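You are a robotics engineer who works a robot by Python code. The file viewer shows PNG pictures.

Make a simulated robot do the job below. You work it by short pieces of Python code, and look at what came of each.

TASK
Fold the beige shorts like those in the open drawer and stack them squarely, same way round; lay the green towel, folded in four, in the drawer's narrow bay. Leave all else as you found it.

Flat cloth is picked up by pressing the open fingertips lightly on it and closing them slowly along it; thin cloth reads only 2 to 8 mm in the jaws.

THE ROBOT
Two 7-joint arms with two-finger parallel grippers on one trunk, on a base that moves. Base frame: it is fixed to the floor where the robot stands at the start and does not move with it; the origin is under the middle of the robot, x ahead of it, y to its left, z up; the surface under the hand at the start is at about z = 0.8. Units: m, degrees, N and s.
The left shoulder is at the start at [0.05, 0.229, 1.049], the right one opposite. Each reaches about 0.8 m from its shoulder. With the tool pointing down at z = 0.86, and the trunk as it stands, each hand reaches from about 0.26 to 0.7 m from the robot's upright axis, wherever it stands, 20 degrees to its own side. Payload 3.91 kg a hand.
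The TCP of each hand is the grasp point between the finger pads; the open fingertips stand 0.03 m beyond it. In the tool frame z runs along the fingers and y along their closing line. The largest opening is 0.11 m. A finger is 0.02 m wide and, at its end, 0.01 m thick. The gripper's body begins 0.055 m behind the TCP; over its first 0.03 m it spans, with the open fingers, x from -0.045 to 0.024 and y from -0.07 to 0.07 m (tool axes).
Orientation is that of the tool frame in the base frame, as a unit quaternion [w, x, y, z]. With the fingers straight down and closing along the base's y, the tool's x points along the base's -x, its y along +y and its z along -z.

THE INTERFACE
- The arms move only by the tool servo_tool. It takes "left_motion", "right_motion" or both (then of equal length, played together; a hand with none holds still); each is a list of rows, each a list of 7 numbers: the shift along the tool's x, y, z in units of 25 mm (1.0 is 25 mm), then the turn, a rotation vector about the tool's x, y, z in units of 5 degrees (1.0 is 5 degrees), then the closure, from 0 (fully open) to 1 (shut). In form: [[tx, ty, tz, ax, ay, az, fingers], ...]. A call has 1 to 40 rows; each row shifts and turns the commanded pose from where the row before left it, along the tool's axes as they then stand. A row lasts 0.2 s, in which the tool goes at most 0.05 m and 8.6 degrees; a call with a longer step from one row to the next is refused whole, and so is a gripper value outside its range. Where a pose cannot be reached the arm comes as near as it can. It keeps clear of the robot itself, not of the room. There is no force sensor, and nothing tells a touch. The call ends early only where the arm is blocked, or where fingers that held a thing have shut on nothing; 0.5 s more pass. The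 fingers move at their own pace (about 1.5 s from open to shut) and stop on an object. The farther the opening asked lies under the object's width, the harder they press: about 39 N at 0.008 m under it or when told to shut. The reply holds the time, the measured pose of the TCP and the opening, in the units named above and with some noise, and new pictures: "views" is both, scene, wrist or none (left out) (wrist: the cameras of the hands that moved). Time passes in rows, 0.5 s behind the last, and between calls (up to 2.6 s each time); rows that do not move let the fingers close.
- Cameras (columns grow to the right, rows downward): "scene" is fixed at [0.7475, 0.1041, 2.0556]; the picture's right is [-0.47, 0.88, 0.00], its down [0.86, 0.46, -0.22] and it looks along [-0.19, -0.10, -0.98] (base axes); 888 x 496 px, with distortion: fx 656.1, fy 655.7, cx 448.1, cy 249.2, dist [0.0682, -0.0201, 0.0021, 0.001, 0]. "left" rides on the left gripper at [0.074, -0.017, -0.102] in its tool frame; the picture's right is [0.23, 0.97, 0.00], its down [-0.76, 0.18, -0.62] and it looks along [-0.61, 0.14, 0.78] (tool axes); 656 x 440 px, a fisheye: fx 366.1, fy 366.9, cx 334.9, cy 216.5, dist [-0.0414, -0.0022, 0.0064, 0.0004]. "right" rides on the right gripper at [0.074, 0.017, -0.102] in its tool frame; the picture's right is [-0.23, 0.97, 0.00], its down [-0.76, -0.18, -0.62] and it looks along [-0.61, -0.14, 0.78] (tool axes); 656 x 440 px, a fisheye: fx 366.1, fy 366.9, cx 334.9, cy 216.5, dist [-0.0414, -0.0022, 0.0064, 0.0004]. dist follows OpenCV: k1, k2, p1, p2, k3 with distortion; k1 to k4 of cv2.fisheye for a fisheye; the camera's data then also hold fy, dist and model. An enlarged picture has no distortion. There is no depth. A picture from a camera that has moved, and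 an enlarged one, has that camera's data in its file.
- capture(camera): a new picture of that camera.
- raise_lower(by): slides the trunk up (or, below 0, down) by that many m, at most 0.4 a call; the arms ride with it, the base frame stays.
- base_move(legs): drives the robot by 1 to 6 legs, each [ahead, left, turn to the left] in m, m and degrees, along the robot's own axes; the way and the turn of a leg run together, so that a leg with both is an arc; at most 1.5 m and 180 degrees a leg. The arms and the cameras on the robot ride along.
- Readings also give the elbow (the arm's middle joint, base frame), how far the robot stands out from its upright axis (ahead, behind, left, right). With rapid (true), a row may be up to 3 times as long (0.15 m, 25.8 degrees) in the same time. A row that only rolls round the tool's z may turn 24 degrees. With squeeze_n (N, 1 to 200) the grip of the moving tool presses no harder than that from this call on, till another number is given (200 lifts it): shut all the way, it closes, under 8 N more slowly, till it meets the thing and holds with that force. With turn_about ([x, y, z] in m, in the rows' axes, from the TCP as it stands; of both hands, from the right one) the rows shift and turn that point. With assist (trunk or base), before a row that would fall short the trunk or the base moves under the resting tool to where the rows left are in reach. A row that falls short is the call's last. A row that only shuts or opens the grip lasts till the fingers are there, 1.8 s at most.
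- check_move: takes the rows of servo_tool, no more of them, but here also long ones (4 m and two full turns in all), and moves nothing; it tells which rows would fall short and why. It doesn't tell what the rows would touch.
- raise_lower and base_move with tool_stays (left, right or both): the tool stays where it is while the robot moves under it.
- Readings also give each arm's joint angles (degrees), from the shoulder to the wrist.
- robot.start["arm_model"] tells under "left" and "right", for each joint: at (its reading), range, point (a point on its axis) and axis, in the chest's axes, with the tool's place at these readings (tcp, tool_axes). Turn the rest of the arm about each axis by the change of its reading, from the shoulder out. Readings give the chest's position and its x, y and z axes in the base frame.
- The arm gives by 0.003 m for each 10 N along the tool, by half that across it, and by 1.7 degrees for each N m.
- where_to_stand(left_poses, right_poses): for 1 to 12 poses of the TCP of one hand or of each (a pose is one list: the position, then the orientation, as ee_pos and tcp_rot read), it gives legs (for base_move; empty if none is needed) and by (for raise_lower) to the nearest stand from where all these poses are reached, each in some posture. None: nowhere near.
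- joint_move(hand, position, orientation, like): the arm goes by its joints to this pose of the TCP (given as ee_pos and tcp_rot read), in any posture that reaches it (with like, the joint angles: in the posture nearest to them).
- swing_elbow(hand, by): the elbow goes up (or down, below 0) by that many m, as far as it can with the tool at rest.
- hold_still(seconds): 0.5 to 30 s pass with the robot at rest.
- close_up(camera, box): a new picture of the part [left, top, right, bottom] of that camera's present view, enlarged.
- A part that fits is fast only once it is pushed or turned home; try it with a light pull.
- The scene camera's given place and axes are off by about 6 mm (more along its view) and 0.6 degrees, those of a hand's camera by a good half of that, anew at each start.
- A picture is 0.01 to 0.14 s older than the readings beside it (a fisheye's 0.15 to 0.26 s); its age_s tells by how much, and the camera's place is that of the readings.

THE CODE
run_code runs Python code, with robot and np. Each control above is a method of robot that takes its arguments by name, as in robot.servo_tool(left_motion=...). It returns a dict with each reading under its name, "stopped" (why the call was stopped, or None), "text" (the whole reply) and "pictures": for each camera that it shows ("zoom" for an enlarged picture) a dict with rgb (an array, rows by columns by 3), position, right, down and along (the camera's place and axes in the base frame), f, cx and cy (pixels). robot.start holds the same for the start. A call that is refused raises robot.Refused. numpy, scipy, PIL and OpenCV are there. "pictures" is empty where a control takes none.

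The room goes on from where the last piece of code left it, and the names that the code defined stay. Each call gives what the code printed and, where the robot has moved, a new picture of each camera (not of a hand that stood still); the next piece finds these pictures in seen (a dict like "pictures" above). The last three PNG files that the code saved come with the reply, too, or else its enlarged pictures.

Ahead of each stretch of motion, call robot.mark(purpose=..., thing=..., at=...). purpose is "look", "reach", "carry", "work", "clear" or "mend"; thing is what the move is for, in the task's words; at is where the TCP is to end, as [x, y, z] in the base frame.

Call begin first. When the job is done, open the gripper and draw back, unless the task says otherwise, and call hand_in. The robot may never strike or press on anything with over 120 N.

Request:
begin()

```text
The code runs in /workdir/runs/start0.
time_s: 0.0
left_ee_pos: [0.4954, 0.1181, 1.0187]
left_tcp_rot: [-0.004, -0.001, 1.0, 0.001]
left_gripper_width: 0.11
left_joint angles: [115.3, 26.5, -98.6, 81.8, -67.8, 96.5, -125.1]
left_elbow: [0.3101, 0.35, 1.1691]
right_ee_pos: [0.3752, -0.2362, 1.0478]
right_tcp_rot: [-0.003, -0.002, 1.0, 0.001]
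right_gripper_width: 0.11
right_joint angles: [-21.0, 137.0, 39.4, 111.4, -46.3, 82.7, -136.8]
right_elbow: [0.1489, -0.431, 1.2631]
trunk travel left (down, up): [-0.269, 0.234]
robot x, y, heading: [0.0005, 0.001, -0.3]
stands out: [0.54, 0.3, 0.41, 0.5]
chest position: [-0.0, 0.0, 1.0493]
chest axes: [[1.0, 0.0, 0.0], [0.0, 1.0, 0.0], [0.0, 0.0, 1.0]]
at 0 s; pictures: scene, right, left
```

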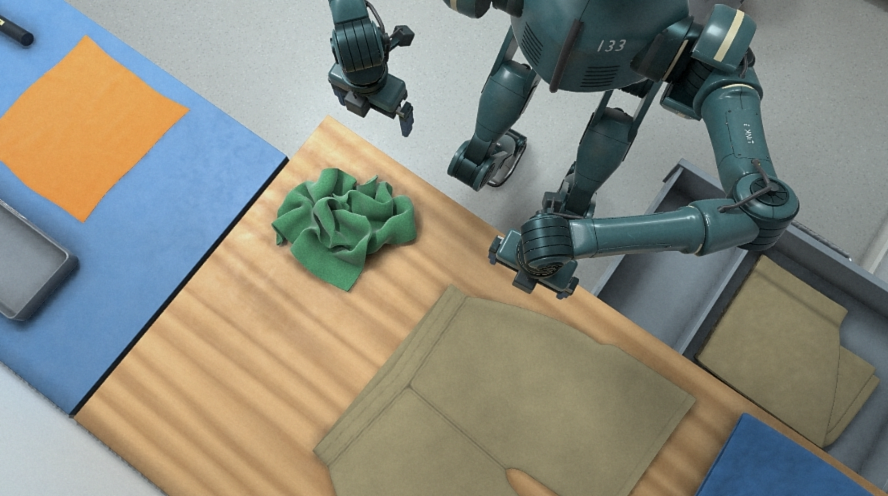

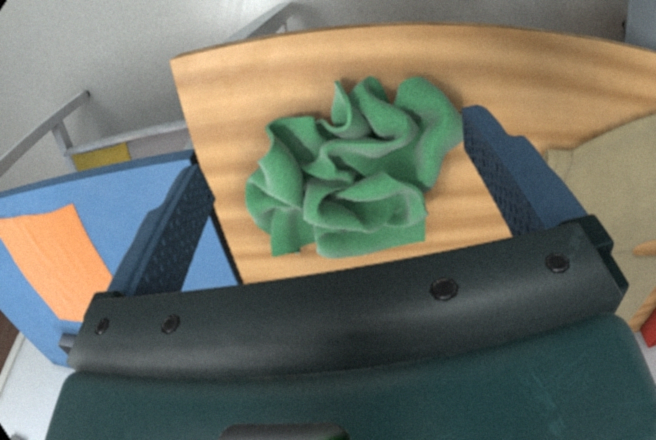

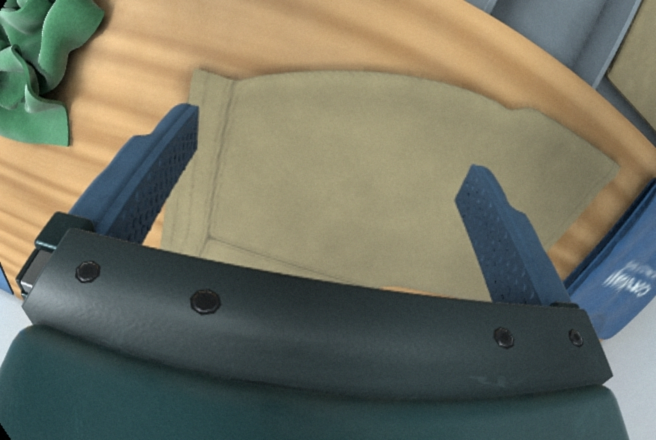

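```python
import cv2, json
from PIL import Image
s=robot.start
print(s.keys())
for k,v in s['pictures'].items():
    print(k,{a:(b if a!='rgb' else b.shape) for a,b in v.items()})
print(s['arm_model'])
print(s['text'])
r=robot.close_up(camera='scene',box=[580,140,888,496])
Image.fromarray(r['pictures']['zoom']['rgb']).save('z1.png')
print({a:(b if a!='rgb' else b.shape) for a,b in r['pictures']['zoom'].items()})
r=robot.close_up(camera='scene',box=[250,140,450,310])
Image.fromarray(r['pictures']['zoom']['rgb']).save('z2.png')
r=robot.close_up(camera='scene',box=[290,260,720,496])
Image.fromarray(r['pictures']['zoom']['rgb']).save('z3.png')
```

```text
dict_keys(['stopped', 'text', 'time_s', 'left_ee_pos', 'left_tcp_rot', 'left_gripper_width', 'left_joint angles', 'left_elbow', 'right_ee_pos', 'right_tcp_rot', 'right_gripper_width', 'right_joint angles', 'right_elbow', 'trunk travel left (down, up)', 'robot x, y, heading', 'stands out', 'chest position', 'chest axes', 'pictures', 'arm_model'])
scene {'position': array([0.7475, 0.1041, 2.0556]), 'right': array([-0.4748,  0.8801,  0.    ]), 'down': array([ 0.8589,  0.4634, -0.2183]), 'along': array([-0.1921, -0.1037, -0.9759]), 'f': 656.1, 'cx': 448.1, 'cy': 249.2, 'fy': 655.7, 'dist': array([ 0.0682, -0.0201,  0.0021,  0.001 ,  0.    ]), 'model': 'radial', 'age_s': 0.036, 'rgb': (496, 888, 3)}
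right {'position': array([ 0.3005, -0.22  ,  1.1502]), 'right': array([0.2253, 0.9743, 0.0019]), 'down': array([ 0.766 , -0.1783,  0.6176]), 'along': array([ 0.6021, -0.1377, -0.7865]), 'f': 366.1, 'cx': 334.9, 'cy': 216.5, 'fy': 366.9, 'dist': array([-0.0414, -0.0022,  0.0064,  0.0004]), 'model': 'fisheye', 'age_s': 0.242, 'rgb': (440, 656, 3)}
left {'position': array([0.4231, 0.0997, 1.1218]), 'right': array([-0.2285,  0.9736,  0.0055]), 'down': array([0.7656, 0.1763, 0.6186]), 'along': array([ 0.6012,  0.1456, -0.7857]), 'f': 366.1, 'cx': 334.9, 'cy': 216.5, 'fy': 366.9, 'dist': array([-0.0414, -0.0022,  0.0064,  0.0004]), 'model': 'fisheye', 'age_s': 0.231, 'rgb': (440, 656, 3)}
{'left': {'at': [115.33, 26.54, -98.59, 81.82, -67.84, 96.5, -125.09], 'range': [[-66.0, 170.0], [-23.0, 147.0], [-147.0, 147.0], [2.0, 144.0], [-164.0, 164.0], [-115.0, 115.0], [-172.0, 172.0]], 'point': [[0.05, 0.1646, 0.0], [0.05, 0.229, 0.0], [0.1252, 0.2706, 0.0356], [0.3099, 0.3498, 0.1197], [0.3797, 0.2832, 0.1375], [0.4967, 0.1176, 0.1595], [0.4964, 0.1177, 0.1045]], 'axis': [[0.0, -1.0, 0.0], [-0.4278, 0.0, 0.9039], [-0.8086, -0.4468, -0.3828], [0.3627, 0.1337, -0.9223], [-0.5736, 0.812, -0.1079], [0.817, 0.5766, -0.0041], [0.0065, -0.002, 1.0]], 'slides': [False, False, False, False, False, False, False], 'tcp': [0.4955, 0.118, -0.0305], 'tool_axes': [[-1.0, -0.0021, 0.0065], [-0.0021, 1.0, 0.002], [-0.0065, 0.002, -1.0]]}, 'right': {'at': [-21.0, 136.97, 39.4, 111.41, -46.26, 82.69, -136.82], 'range': [[-66.0, 170.0], [-23.0, 147.0], [-147.0, 147.0], [2.0, 144.0], [-164.0, 164.0], [-115.0, 115.0], [-172.0, 172.0]], 'point': [[0.05, -0.1646, 0.0], [0.05, -0.229, 0.0], [0.0744, -0.2925, 0.0635], [0.1487, -0.4313, 0.2141], [0.2292, -0.3752, 0.2152], [0.3762, -0.2363, 0.1886], [0.3758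, -0.2362, 0.1336]], 'axis': [[0.0, -1.0, 0.0], [-0.9336, 0.0, 0.3583], [0.2619, -0.6824, 0.6824], [-0.4036, 0.5649, 0.7198], [0.7205, 0.681, -0.1305], [-0.6864, 0.7272, 0.005], [-0.0058, 0.0014, -1.0]], 'slides': [False, False, False, False, False, False, False], 'tcp': [0.3751, -0.236, -0.0014], 'tool_axes': [[-1.0, -0.0029, 0.0058], [-0.0029, 1.0, 0.0015], [-0.0058, 0.0014, -1.0]]}}
time_s: 0.0
left_ee_pos: [0.4954, 0.1181, 1.0187]
left_tcp_rot: [-0.004, -0.001, 1.0, 0.001]
left_gripper_width: 0.11
left_joint angles: [115.3, 26.5, -98.6, 81.8, -67.8, 96.5, -125.1]
left_elbow: [0.3101, 0.35, 1.1691]
right_ee_pos: [0.3752, -0.2362, 1.0478]
right_tcp_rot: [-0.003, -0.002, 1.0, 0.001]
right_gripper_width: 0.11
right_joint angles: [-21.0, 137.0, 39.4, 111.4, -46.3, 82.7, -136.8]
right_elbow: [0.1489, -0.431, 1.2631]
trunk travel left (down, up): [-0.269, 0.234]
robot x, y, heading: [0.0005, 0.001, -0.3]
stands out: [0.54, 0.3, 0.41, 0.5]
chest position: [-0.0, 0.0, 1.0493]
chest axes: [[1.0, 0.0, 0.0], [0.0, 1.0, 0.0], [0.0, 0.0, 1.0]]
{'position': array([0.7475, 0.1041, 2.0556]), 'right': array([-0.4748,  0.8801,  0.    ]), 'down': array([ 0.8589,  0.4634, -0.2183]), 'along': array([-0.1921, -0.1037, -0.9759]), 'f': 927.8, 'cx': 259.1, 'cy': 153.9, 'age_s': 0.036, 'rgb': (498, 888, 3)}
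at 0 s; pictures: z1.png, z2.png, z3.png
```

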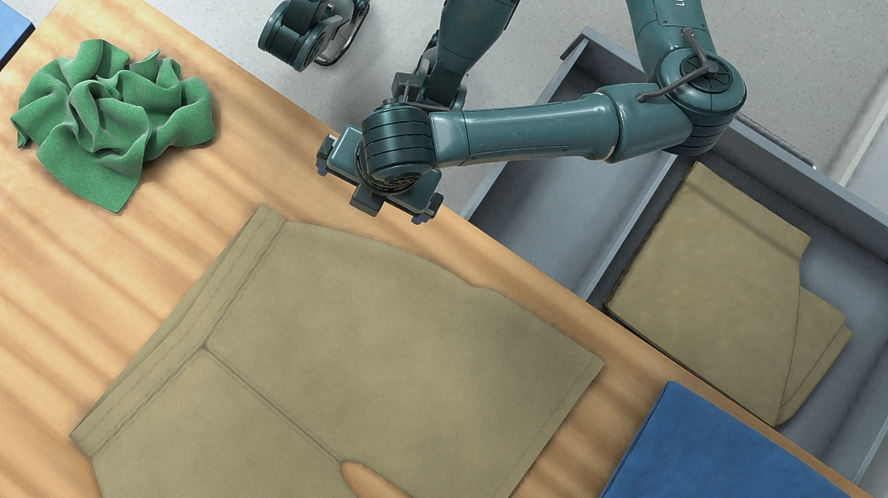

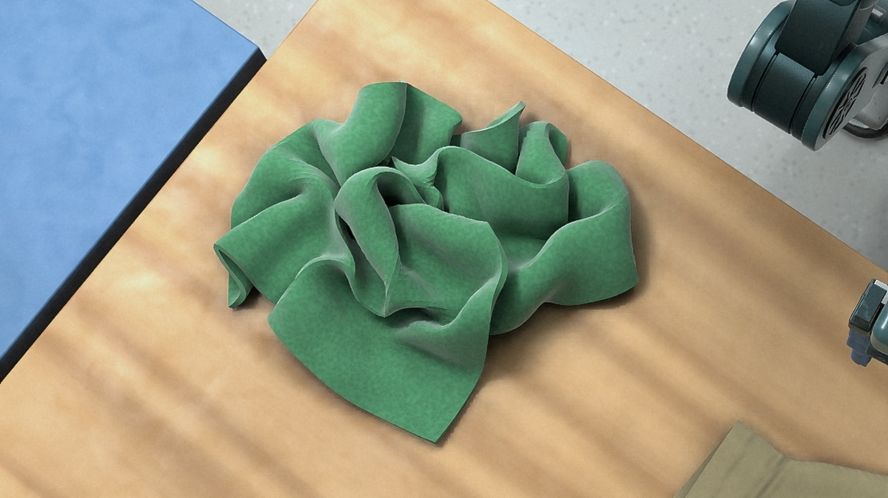

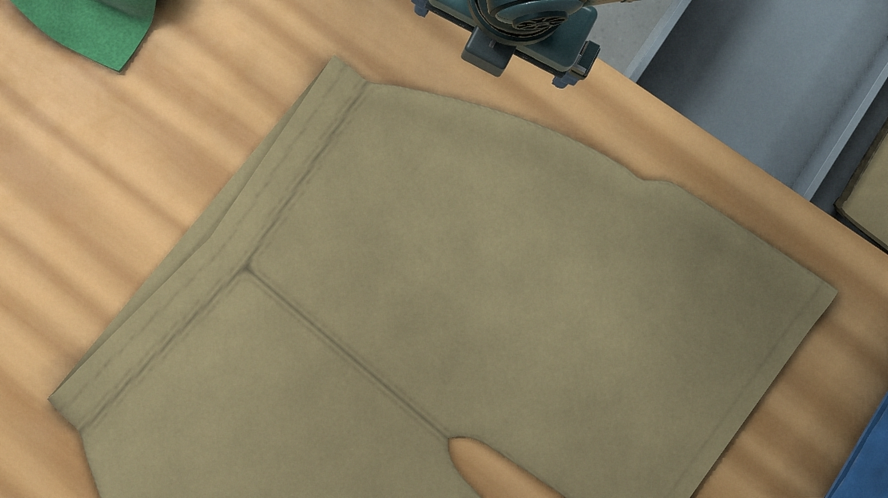

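```python
from scipy.spatial.transform import Rotation as Rot
def pix2ray(p,uv):
    uv=np.atleast_2d(np.array(uv,float))
    K=np.array([[p['f'],0,p['cx']],[0,p.get('fy',p['f']),p['cy']],[0,0,1]])
    if p.get('model')=='fisheye':
        n=cv2.fisheye.undistortPoints(uv.reshape(-1,1,2),K,np.array(p['dist'])).reshape(-1,2)
    elif 'dist' in p:
        n=cv2.undistortPoints(uv.reshape(-1,1,2),K,np.array(p['dist'])).reshape(-1,2)
    else:
        n=(uv-[p['cx'],p['cy']])/p['f']
    d=n[:,:1]*p['right']+n[:,1:]*p['down']+p['along']
    return d/np.linalg.norm(d,axis=1,keepdims=True)
def pix2plane(p,uv,z):
    d=pix2ray(p,uv); t=(z-p['position'][2])/d[:,2]
    return p['position']+d*t[:,None]
def proj(p,P):
    P=np.atleast_2d(np.array(P,float))-p['position']
    c=np.stack([P@p['right'],P@p['down'],P@p['along']],1)
    fx=p['f'];fy=p.get('fy',fx)
    if p.get('model')=='fisheye':
        r=np.hypot(c[:,0],c[:,1])+1e-12; th=np.arctan2(r,c[:,2]);k=p['dist']
        td=th*(1+k[0]*th**2+k[1]*th**4+k[2]*th**6+k[3]*th**8)
        td=np.where(th>1.45,50,td)
        x=c[:,0]/r*td;y=c[:,1]/r*td
    else:
        x=c[:,0]/c[:,2];y=c[:,1]/c[:,2]
        if 'dist' in p:
            k1,k2,p1,p2,k3=p['dist'];r2=x*x+y*y
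            g=1+k1*r2+k2*r2**2+k3*r2**3
            x,y=x*g+2*p1*x*y+p2*(r2+2*x*x),y*g+p1*(r2+2*y*y)+2*p2*x*y
    return np.stack([x*fx+p['cx'],y*fy+p['cy']],1)
def topview(p,z,xr,yr,res=0.001,grid=0.05,name=None):
    # image: up = +x, left = +y
    xs=np.arange(xr[1],xr[0],-res);ys=np.arange(yr[1],yr[0],-res)
    X,Y=np.meshgrid(xs,ys,indexing='ij')
    uv=proj(p,np.stack([X.ravel(),Y.ravel(),np.full(X.size,z)],1)).astype(np.float32)
    im=cv2.remap(np.ascontiguousarray(p['rgb']),uv[:,0].reshape(X.shape),uv[:,1].reshape(X.shape),cv2.INTER_CUBIC)
    if grid:
        ov=im.copy()
        for x in np.arange(np.ceil(xr[0]/grid)*grid,xr[1],grid):
            r=int(round((xr[1]-x)/res));cv2.line(ov,(0,r),(im.shape[1],r),(255,255,255),1)
        for y in np.arange(np.ceil(yr[0]/grid)*grid,yr[1],grid):
            c=int(round((yr[1]-y)/res));cv2.line(ov,(c,0),(c,im.shape[0]),(255,255,255),1)
        im=cv2.addWeighted(ov,0.25,im,0.75,0)
        for x in np.arange(np.ceil(xr[0]/grid)*grid,xr[1],grid):
            r=int(round((xr[1]-x)/res));cv2.putText(im,'%.2f'%x,(2,r-2),0,0.38,(255,255,0),1)
        for y in np.arange(np.ceil(yr[0]/grid)*grid,yr[1],grid):
            c=int(round((yr[1]-y)/res));cv2.putText(im,'%.2f'%y,(c-14,11),0,0.36,(255,255,0),1)
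    if name: Image.fromarray(im).save(name)
    return im
def tri(obs):
    A=np.zeros((3,3));b=np.zeros(3)
    for p,uv in obs:
        d=pix2ray(p,uv)[0];M=np.eye(3)-np.outer(d,d);A+=M;b+=M@p['position']
    X=np.linalg.solve(A,b)
    return X,[np.round(proj(p,X)[0]-np.array(uv),1) for p,uv in obs]
def zoom(cam,box,name=None):
    p=robot.close_up(camera=cam,box=list(box))['pictures']['zoom']
    if name: Image.fromarray(p['rgb']).save(name)
    return p
np.set_printoptions(precision=4,suppress=True)
S0=s['pictures']['scene'];L0=s['pictures']['left'];R0=s['pictures']['right']
topview(S0,0.8,(0.1,1.1),(-0.6,0.85),res=0.0013,name='t1.png')
ZD=zoom('scene',[680,240,888,460],'z1.png')
topview(L0,0.8,(0.3,1.1),(-0.4,0.85),res=0.0013,name='t2.png')
print(tri([(S0,(328,116)),(R0,(171,60))]))
print(tri([(S0,(450,286)),(L0,(192,70)),(R0,(548,150))]))
print(tri([(S0,(696,399)),(L0,(619,165))]))
print(tri([(S0,(349,292)),(L0,(68,146)),(R0,(425,240))]))
```

```text
(array([ 0.3425, -0.4221,  0.7247]), [array([-4.5, -5.2]), array([11.1, -1.7])])
(array([ 0.5446, -0.001 ,  0.7816]), [array([ 0.1, -8.8]), array([14. ,  9.7]), array([-5.1,  4.4])])
(array([0.5176, 0.5188, 0.7792]), [array([ 5.2, -3.8]), array([-6.4,  4. ])])
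(array([ 0.6527, -0.1736,  0.7845]), [array([-2.7, -8.4]), array([10.7,  5.5]), array([-0.4,  2.3])])
at 0 s; pictures: t1.png, z1.png, t2.png
```

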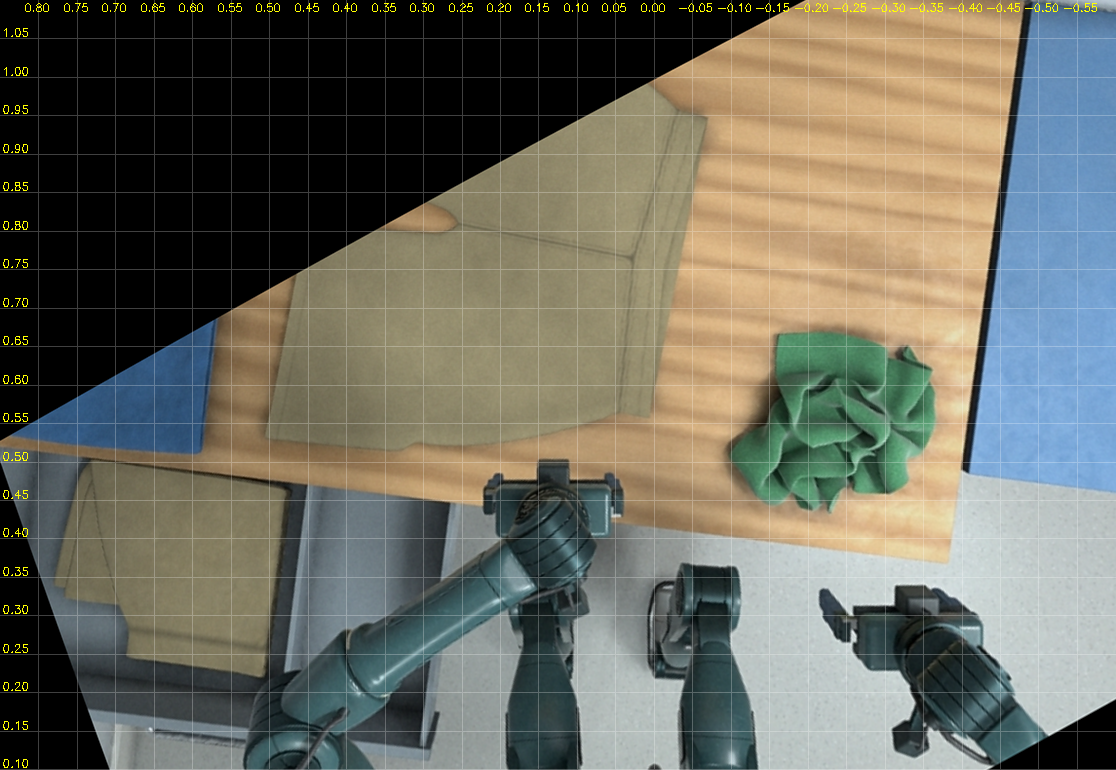

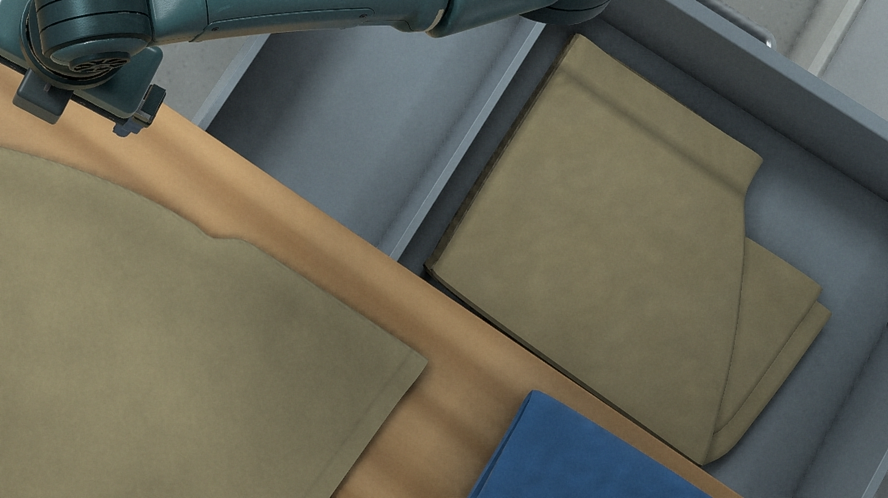

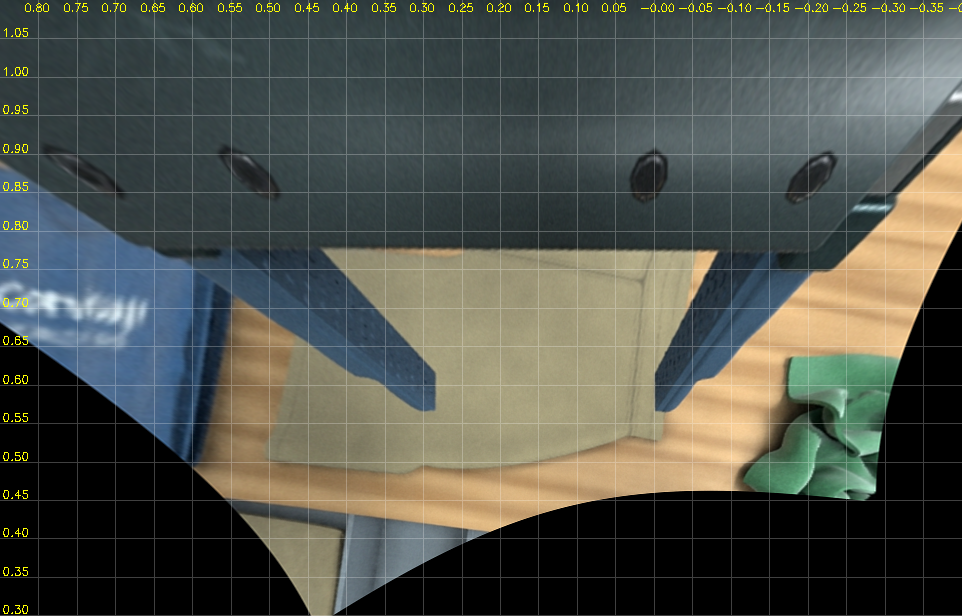

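```python
def q2R(q): return Rot.from_quat([q[1],q[2],q[3],q[0]]).as_matrix()
def R2q(R):
    q=Rot.from_matrix(R).as_quat();return [q[3],q[0],q[1],q[2]]
def fingerpts(pos,q,w):
    R=q2R(q);out=[]
    for sy in (1,-1):
        out.append([np.array(pos)+R@np.array([x,sy*(w/2+dy),0.03]) for x,dy in ((-.01,0),(.01,0),(.01,.01),(-.01,.01))])
    return np.array(out)
def drawf(p,st,h,name):
    im=p['rgb'].copy()
    for f in fingerpts(st[h+'_ee_pos'],st[h+'_tcp_rot'],st[h+'_gripper_width']):
        cv2.polylines(im,[np.round(proj(p,f)).astype(np.int32)],True,(255,0,0),1)
    Image.fromarray(im).save(name)
ZR=zoom('scene',[300,50,460,150]);drawf(ZR,s,'right','z1.png')
ZL=zoom('scene',[460,215,620,315]);drawf(ZL,s,'left','z2.png')
drawf(L0,s,'left','a.png');drawf(R0,s,'right','b.png')
Image.fromarray(np.hstack([np.array(Image.open('a.png')),np.array(Image.open('b.png'))])).save('z3.png')
```

```text
at 0 s; pictures: a.png, b.png, z3.png
```

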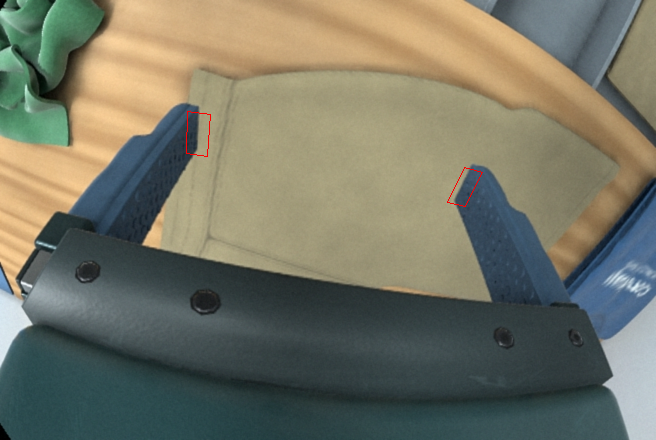

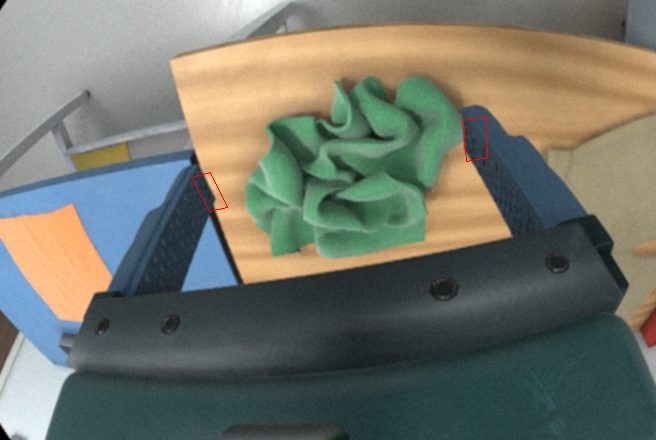

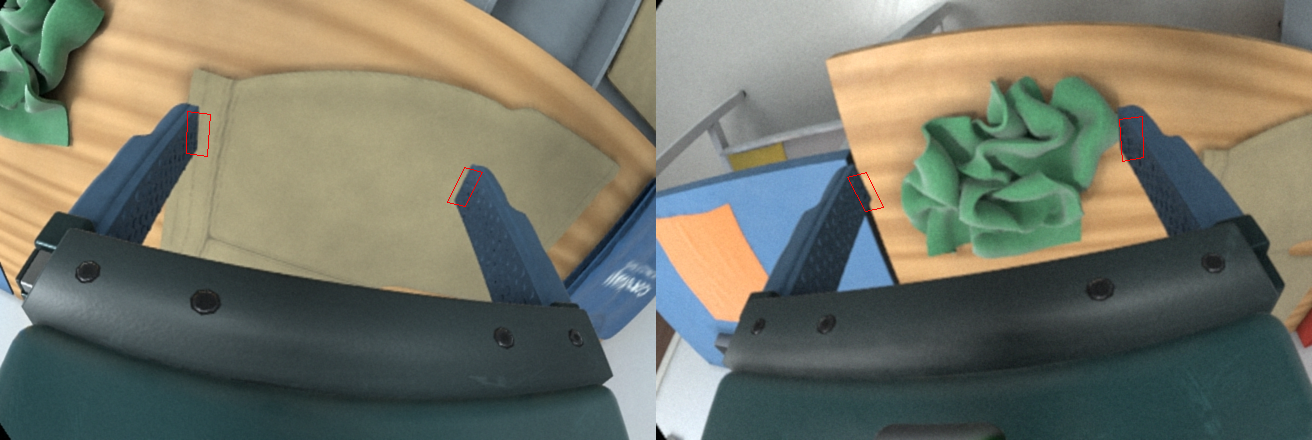

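View /workdir/runs/start0/z1.png

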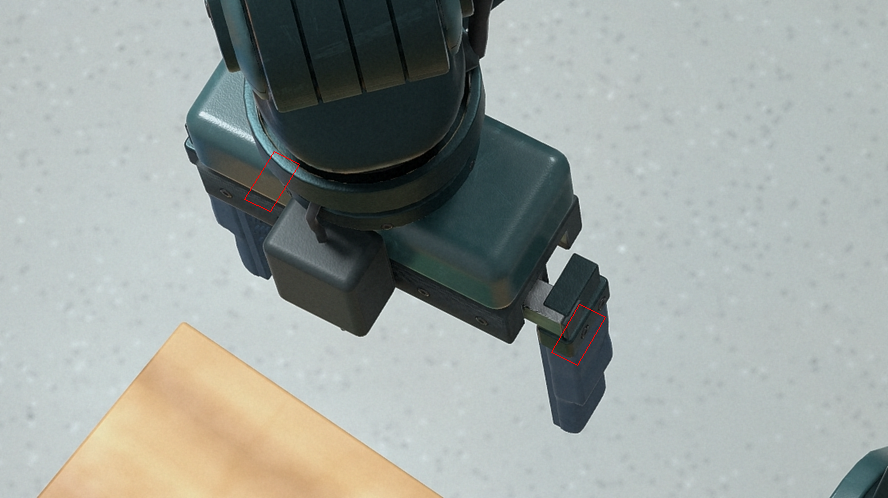

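View /workdir/runs/start0/z2.png

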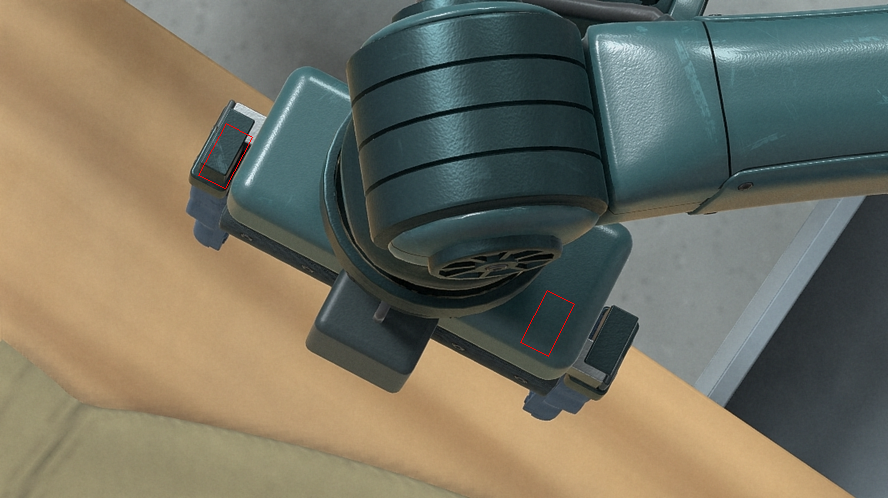

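```python
def enh(p,name,g=0.7):
    im=p['rgb'].astype(float)
    lo,hi=np.percentile(im,1),np.percentile(im,99)
    im=(np.clip((im-lo)/(hi-lo),0,1)**g*255).astype(np.uint8)
    Image.fromarray(im).save(name)
ZA=zoom('scene',[770,370,888,455]);enh(ZA,'z1.png')
ZB=zoom('scene',[760,280,888,370]);enh(ZB,'z2.png')
ZC=zoom('scene',[660,245,800,375]);enh(ZC,'z3.png')
```

```text
at 0 s; pictures: z1.png, z2.png, z3.png
```

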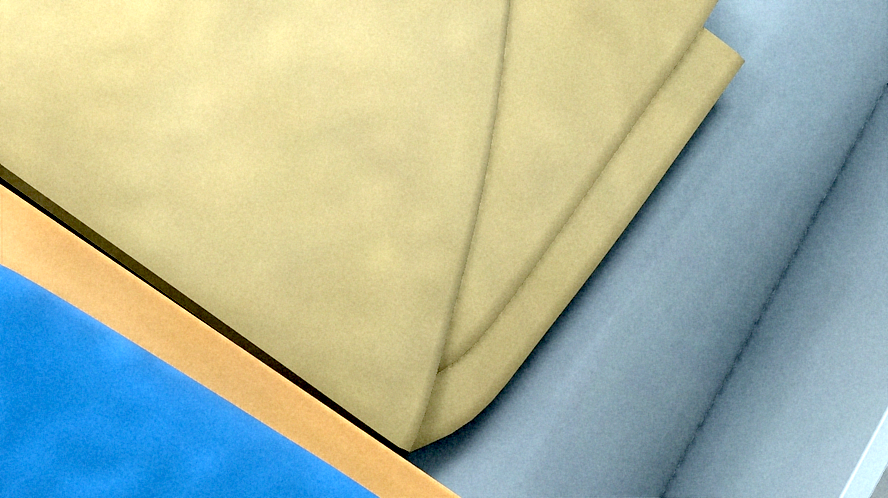

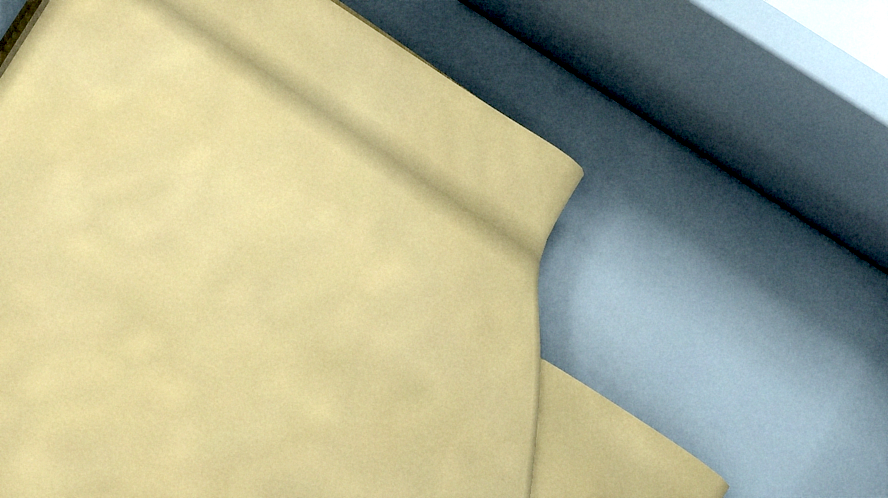

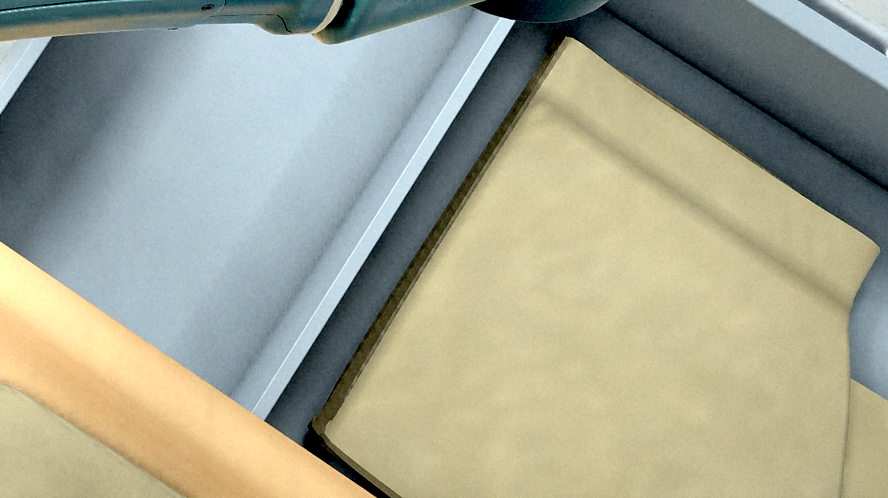

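```python
def crops(items,name,half=25,sc=6):
    tiles=[]
    for p,uv in items:
        u,v=int(round(uv[0])),int(round(uv[1]))
        im=cv2.copyMakeBorder(p['rgb'],half,half,half,half,cv2.BORDER_CONSTANT)
        t=cv2.resize(im[v:v+2*half+1,u:u+2*half+1],None,fx=sc,fy=sc,interpolation=cv2.INTER_CUBIC)
        c=(int((half+uv[0]-u+.5)*sc),int((half+uv[1]-v+.5)*sc))
        cv2.drawMarker(t,c,(255,0,0),cv2.MARKER_CROSS,14,1)
        cv2.putText(t,'%.1f,%.1f'%tuple(uv),(2,12),0,0.45,(255,255,0),1)
        tiles.append(t)
    n=5
    while len(tiles)%n: tiles.append(np.zeros_like(tiles[0]))
    Image.fromarray(np.vstack([np.hstack(tiles[i:i+n]) for i in range(0,len(tiles),n)])).save(name)
F={'tc':[(S0,(328,116)),(R0,(171,60))],
'wc':[(S0,(450,286)),(L0,(192,70)),(R0,(548,150))],
'ws':[(S0,(467,297)),(L0,(237,80)),(R0,(574,149))],
'hem':[(S0,(696,399)),(L0,(619,165))],
'tw':[(S0,(349,292)),(L0,(68,146)),(R0,(425,240))],
'wm':[(S0,(408,387)),(L0,(209,238))],
'notch':[(S0,(600,343)),(L0,(509,109))],
'or1':[(S0,(188,110)),(R0,(74,205))],
'bt':[(S0,(287,156)),(R0,(192,150))],
}
crops([x for v in F.values() for x in v],'z1.png',half=15,sc=7)
```

```text
at 0 s; pictures: z1.png
```

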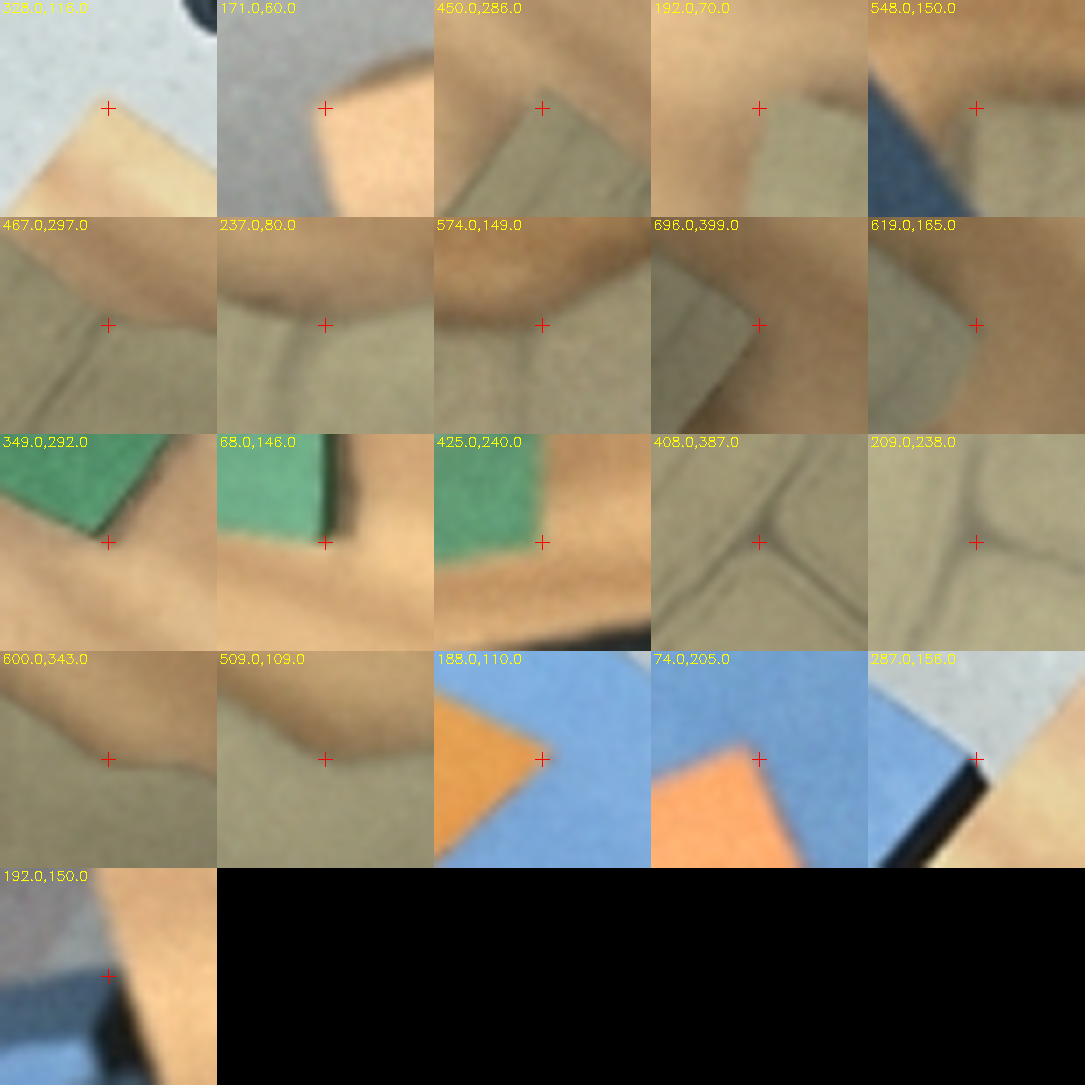

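```python
from scipy.optimize import least_squares
F={'tc':([(S0,(327.5,113.7)),(R0,(169,58.5))],0.0),
'wc':([(S0,(449.5,283.5)),(L0,(193.5,68.5)),(R0,(547.5,149))],0.006),
'ws':([(S0,(466,295.5)),(L0,(234,79)),(R0,(571.5,149.5))],0.006),
'hem':([(S0,(696,398.7)),(L0,(620,166))],0.006),
'tw':([(S0,(347,291)),(L0,(67.7,146)),(R0,(424.7,240.7))],None),
'wm':([(S0,(408.5,386)),(L0,(207.7,237.5))],0.006),
'notch':([(S0,(600,343.3)),(L0,(509,109))],0.006),
'or1':([(S0,(190,109.3)),(R0,(72.5,202.5))],None),
}
def corr(p,c):
    # c: rotvec (camera axes, rad), shift (camera axes)
    A=np.stack([p['right'],p['down'],p['along']],1)
    B=A@Rot.from_rotvec(c[:3]).as_matrix()
    q=dict(p);q['right'],q['down'],q['along']=B[:,0],B[:,1],B[:,2];q['position']=p['position']+A@c[3:6]
    return q
tips=[(ZR,(566,430),'right',1),(ZR,(258,276),'right',-1),(ZL,(209,245),'left',-1),(ZL,(538,417),'left',1)]
names=list(F)
def which(p): return 0 if p is S0 else (1 if p is L0 else 2)
def res(v):
    C=v[:18].reshape(3,6);zt=v[18];X=v[19:].reshape(-1,3);r=[]
    r+=list(C[0,:3]/np.radians(.7))+list(C[0,3:]/.007)
    for i in (1,2): r+=list(C[i,:3]/np.radians(.45))+list(C[i,3:]/.0045)
    for n,x in zip(names,X):
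        for p,uv in F[n][0]: r+=list((proj(corr(p,C[which(p)]),x)[0]-uv)/0.8)
        if F[n][1] is not None: r.append((x[2]-zt-F[n][1])/0.002)
    for p,uv,h,sy in tips:
        P=np.array(s[h+'_ee_pos'])+q2R(s[h+'_tcp_rot'])@np.array([-.01,sy*.06,.03])
        r+=list((proj(corr(p,C[0]),P)[0]-uv)/10)
    return np.array(r)
v0=np.r_[np.zeros(18),0.8,np.concatenate([tri(F[n][0])[0] for n in names])]
o=least_squares(res,v0);v=o.x
C=v[:18].reshape(3,6);print(np.degrees(C[:,:3]),C[:,3:],v[18],o.cost)
cov=np.linalg.inv(o.jac.T@o.jac);print('sd z',cov[18,18]**.5)
for n,x in zip(names,v[19:].reshape(-1,3)):print(n,x)
print(np.round(res(v),1))
CAL={'scene':C[0],'left':C[1],'right':C[2]}
S0c=corr(S0,C[0]);L0c=corr(L0,C[1]);R0c=corr(R0,C[2])
topview(S0c,v[18]+.005,(0.05,1.1),(-0.6,0.9),res=0.0013,name='t1.png')
topview(L0c,v[18]+.005,(0.3,0.85),(-0.4,0.9),res=0.0013,name='t2.png')
topview(R0c,v[18]+.005,(0.3,1.1),(-0.6,0.9),res=0.0013,name='t3.png');
```

```text
[[ 1.1343  0.0807  0.0287]
 [-0.2395 -0.213  -0.292 ]
 [-0.3492  0.0803  0.22  ]] [[-0.0012 -0.0021 -0.0019]
 [ 0.0011  0.0025  0.0059]
 [ 0.0014  0.0036  0.0048]] 0.7958285387406064 7.306364841107475
sd z 0.0047792427010119485
tc [ 0.3379 -0.401   0.796 ]
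wc [ 0.5339 -0.0067  0.8021]
ws [0.5398 0.0333 0.8012]
hem [0.508  0.4949 0.803 ]
tw [ 0.642  -0.1751  0.8022]
wm [0.7417 0.0167 0.8012]
notch [0.5008 0.2974 0.8015]
or1 [ 0.4644 -0.6535  0.796 ]
[ 1.6  0.1  0.  -0.2 -0.3 -0.3 -0.5 -0.5 -0.6  0.2  0.6  1.3 -0.8  0.2
  0.5  0.3  0.8  1.1 -0.2  0.   0.1 -0.1  0.1  0.4 -0.3  0.3 -0.2 -0.4
  0.6  0.1  0.7  0.1 -0.5  0.3  0.1 -0.3 -0.3  0.6 -0.  -0.7 -0.2  0.6
 -0.3  0.1 -0.  -0.2  0.2  0.1 -0.3 -0.6  0.3  0.3 -0.3 -0.6  0.   0.4
 -0.  -0.2 -0.1 -0.2  0.2  0.  -0.2  0.3  0.1  0.5  0.1  0.7 -0.5  0.3]
at 0 s; pictures: t1.png, t2.png, t3.png
```

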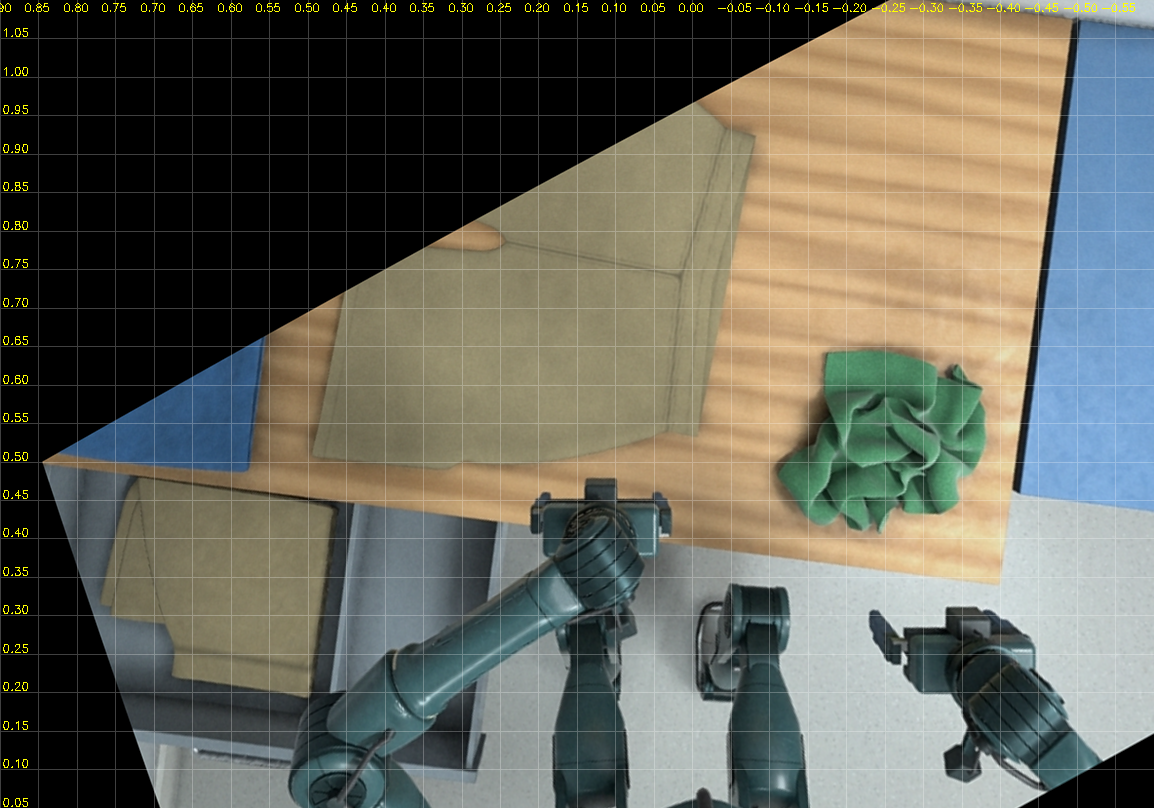

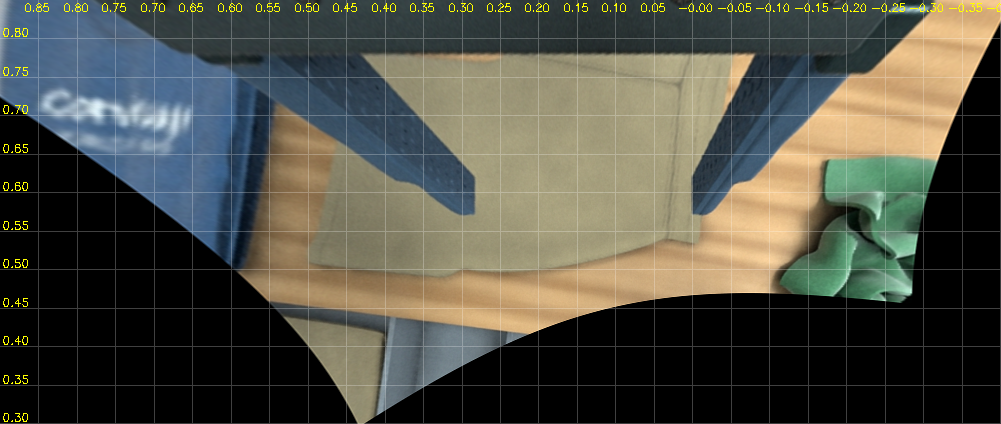

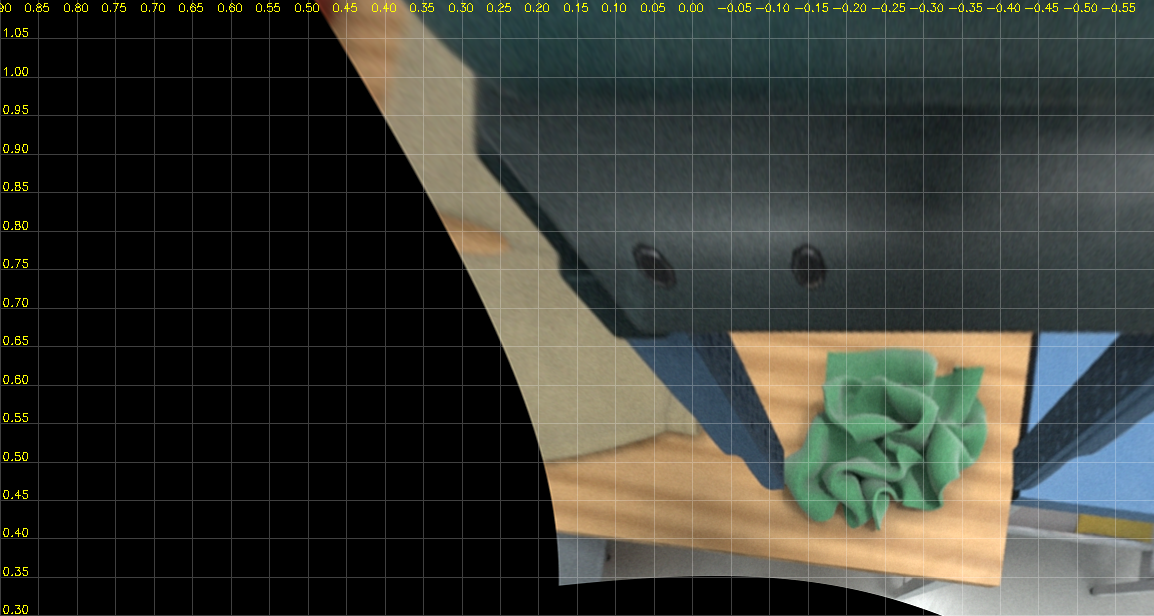

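```python
ZT=0.797
p=zoom('left',[470,0,656,125]);enh(p,'z1.png');ZL2=corr(p,CAL['left'])
print({a:(b if a!='rgb' else b.shape) for a,b in p.items()})
p=zoom('right',[560,0,656,70]);enh(p,'z2.png');ZR2=corr(p,CAL['right'])
p=zoom('scene',[580,145,888,330]);enh(p,'z3.png');ZS2=corr(p,CAL['scene'])
```

```text
{'position': array([0.4231, 0.0997, 1.1218]), 'right': array([-0.2285,  0.9736,  0.0055]), 'down': array([0.7656, 0.1763, 0.6186]), 'along': array([ 0.6012,  0.1456, -0.7857]), 'f': 528.8, 'cx': -211.4, 'cy': 690.9, 'age_s': 0.231, 'rgb': (656, 656, 3)}
at 0 s; pictures: z1.png, z2.png, z3.png
```

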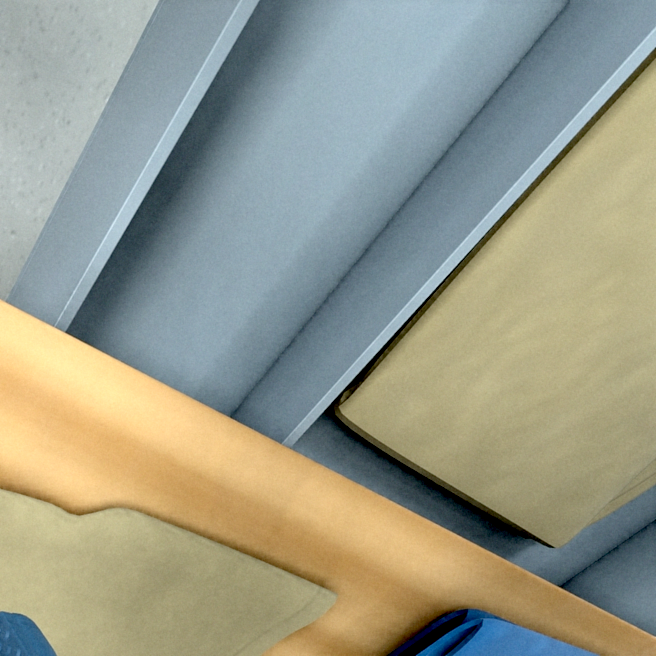

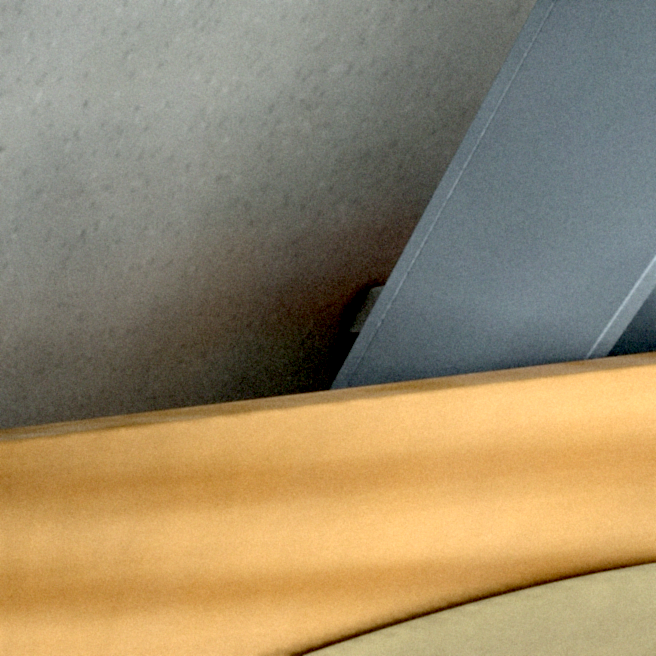

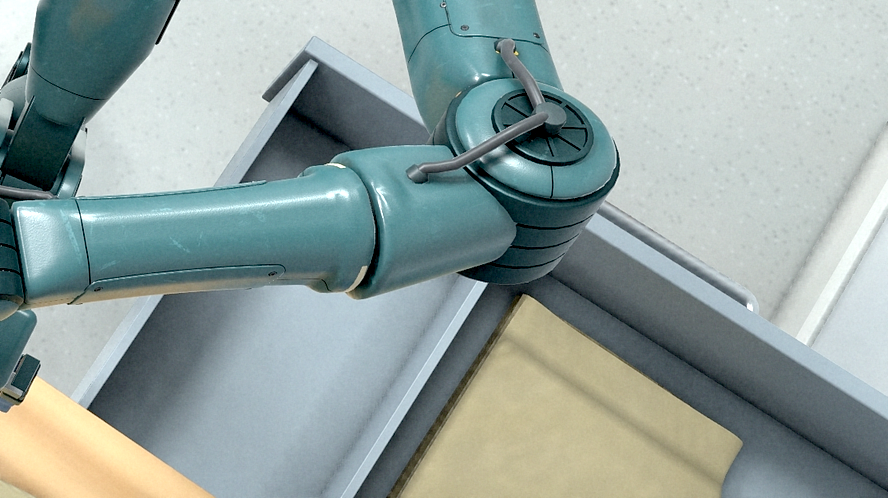

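```python
ZDc=corr(ZD,CAL['scene']);ZAc=corr(ZA,CAL['scene']);ZBc=corr(ZB,CAL['scene']);ZCc=corr(ZC,CAL['scene'])
e=pix2plane(S0c,[(327.5,113.7)],ZT)[0];e2=pix2plane(ZAc,[(0,184),(460,497)],ZT)
print(e,e2)
d=e2[1]-e;TH=np.arctan2(-d[0],d[1]);print(np.degrees(TH))
U=np.array([np.cos(TH),np.sin(TH),0]);V=np.array([-np.sin(TH),np.cos(TH),0])
def T(P): P=np.array(P,float);return np.stack([P@U,P@V,P[...,2]],-1)
def B(u,v,z): return u*U+v*V+np.array([0,0,z])
print('edge',T(e),T(e2))
for o_ in ([(ZCc,(327,432)),(ZL2,(340,405))],[(ZAc,(410,448)),(ZL2,(556,545))]):
    X,r=tri(o_);print(T(X),r)
def lineU(obs):
    # line along U: solve v,z
    A=[];b=[]
    for p,uv in obs:
        dd=T(pix2ray(p,uv)[0]);c=T(p['position'])
        n=np.array([dd[2],-dd[1]]);n/=np.linalg.norm(n);A.append(n);b.append(n@c[1:])
    return np.linalg.lstsq(np.array(A),np.array(b),rcond=None)[0]
print('divider top',lineU([(ZCc,(257,415)),(ZCc,(503,22)),(ZL2,(289,443)),(ZL2,(650,38))]))
print('divider foot',lineU([(ZCc,(232,392)),(ZCc,(420,97)),(ZL2,(232,414)),(ZL2,(568,2))]))
print('right wall top inner',lineU([(ZS2,(88,408)),(ZS2,(318,66)),(ZL2,(66,331)),(ZL2,(258,2)),(ZR2,(607,356))]))
print('left wall foot',lineU([(ZAc,(665,495)),(ZAc,(885,85)),(ZL2,(562,584)),(ZL2,(654,520))]))
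print('right wall bottom',lineU([(ZL2,(7,301)),(ZL2,(158,1)),(ZR2,(333,387)),(ZR2,(536,1))]))
```

```text
[ 0.3379 -0.4004  0.797 ] [[0.4636 0.5797 0.797 ]
 [0.4842 0.7418 0.797 ]]
-7.297466431838273
edge [ 0.3861 -0.3542  0.797 ] [[0.3863 0.6339 0.797 ]
 [0.3861 0.7973 0.797 ]]
[0.3442 0.5489 0.6972] [array([ 0.5, -0.6]), array([-0.8,  0.6])]
[0.3534 0.8262 0.6919] [array([-0.4,  0.4]), array([ 0.3, -0. ])]
divider top [0.5057 0.732 ]
divider foot [0.5031 0.6707]
right wall top inner [0.3109 0.7587]
left wall foot [0.9153 0.6679]
right wall bottom [0.3041 0.6582]
at 0 s; pictures: none, as the robot has not moved
```

```python
def tv(p,z,ur,vr,res=0.001,grid=0.05,name=None,polys=(),gain=1.0):
    q=dict(p)
    for k in ('position','right','down','along'): q[k]=T(p[k])
    if gain!=1: q['rgb']=np.clip(p['rgb'].astype(float)*gain,0,255).astype(np.uint8)
    im=topview(q,z,ur,vr,res,grid)
    for pl in polys:
        pl=np.array(pl);pts=np.stack([(vr[1]-pl[:,1])/res,(ur[1]-pl[:,0])/res],1)
        cv2.polylines(im,[np.round(pts).astype(np.int32)],True,(255,0,0),1)
    if name: Image.fromarray(im).save(name)
    return im
def PT(p,uv,z): return T(pix2plane(p,uv,z))
tv(S0c,0.695,(-0.05,0.45),(0.25,0.95),res=0.0007,name='t1.png',gain=1.3)
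tv(S0c,0.803,(0.35,1.15),(-0.4,0.7),res=0.001,name='t2.png')
print('sample top: fold-right, waist-right, waist-left, band-left, fold-left')
print(PT(ZCc,[(327,432),(570,38)],.696),PT(ZBc,[(584,170),(540,258)],.696),PT(ZAc,[(410,448)],.694))
print('hem',PT(ZBc,[(542,359),(728,487)],.683),PT(ZAc,[(744,60),(490,405)],.676))
print('front wall top',PT(ZS2,[(318,66),(887,446)],.759),'foot',PT(ZS2,[(289,110),(650,345)],.668), 'panel',PT(ZS2,[(314,37),(887,418)],.775),PT(ZS2,[(610,205),(752,302)],.72))
print('shorts',PT(S0c,[(449.5,283.5),(466,295.5),(600,343.3),(696,398.7),(408.5,386),(507,470),(313,449),(329,466),(390,370),(628,493),(560,493),(518,494),(338,494)],.803))
```

```text
sample top: fold-right, waist-right, waist-left, band-left, fold-left
[[0.3444 0.5491 0.696 ]
 [0.0801 0.5486 0.696 ]] [[0.085  0.7426 0.696 ]
 [0.124  0.7447 0.696 ]] [[0.3539 0.8252 0.694 ]]
hem [[0.1515 0.7682 0.683 ]
 [0.1535 0.8462 0.683 ]] [[0.1649 0.8667 0.676 ]
 [0.3204 0.8491 0.676 ]]
front wall top [[0.0434 0.3109 0.759 ]
 [0.0552 0.8048 0.759 ]] foot [[0.0427 0.3192 0.668 ]
 [0.0449 0.6565 0.668 ]] panel [[0.0332 0.2948 0.775 ]
 [0.0448 0.788  0.775 ]] [[-0.0109  0.5602  0.72  ]
 [-0.0058  0.6873  0.72  ]]
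shorts [[0.5314 0.061  0.803 ]
 [0.532  0.1007 0.803 ]
 [0.4588 0.3591 0.803 ]
 [0.4416 0.5547 0.803 ]
 [0.734  0.1118 0.803 ]
 [0.7487 0.3438 0.803 ]
 [0.9237 0.0367 0.803 ]
 [0.9298 0.0784 0.803 ]
 [0.7306 0.0661 0.803 ]
 [0.654  0.5391 0.803 ]
 [0.7251 0.4418 0.803 ]
 [0.7705 0.3822 0.803 ]
 [0.9573 0.1207 0.803 ]]
at 0 s; pictures: t1.png, t2.png
```

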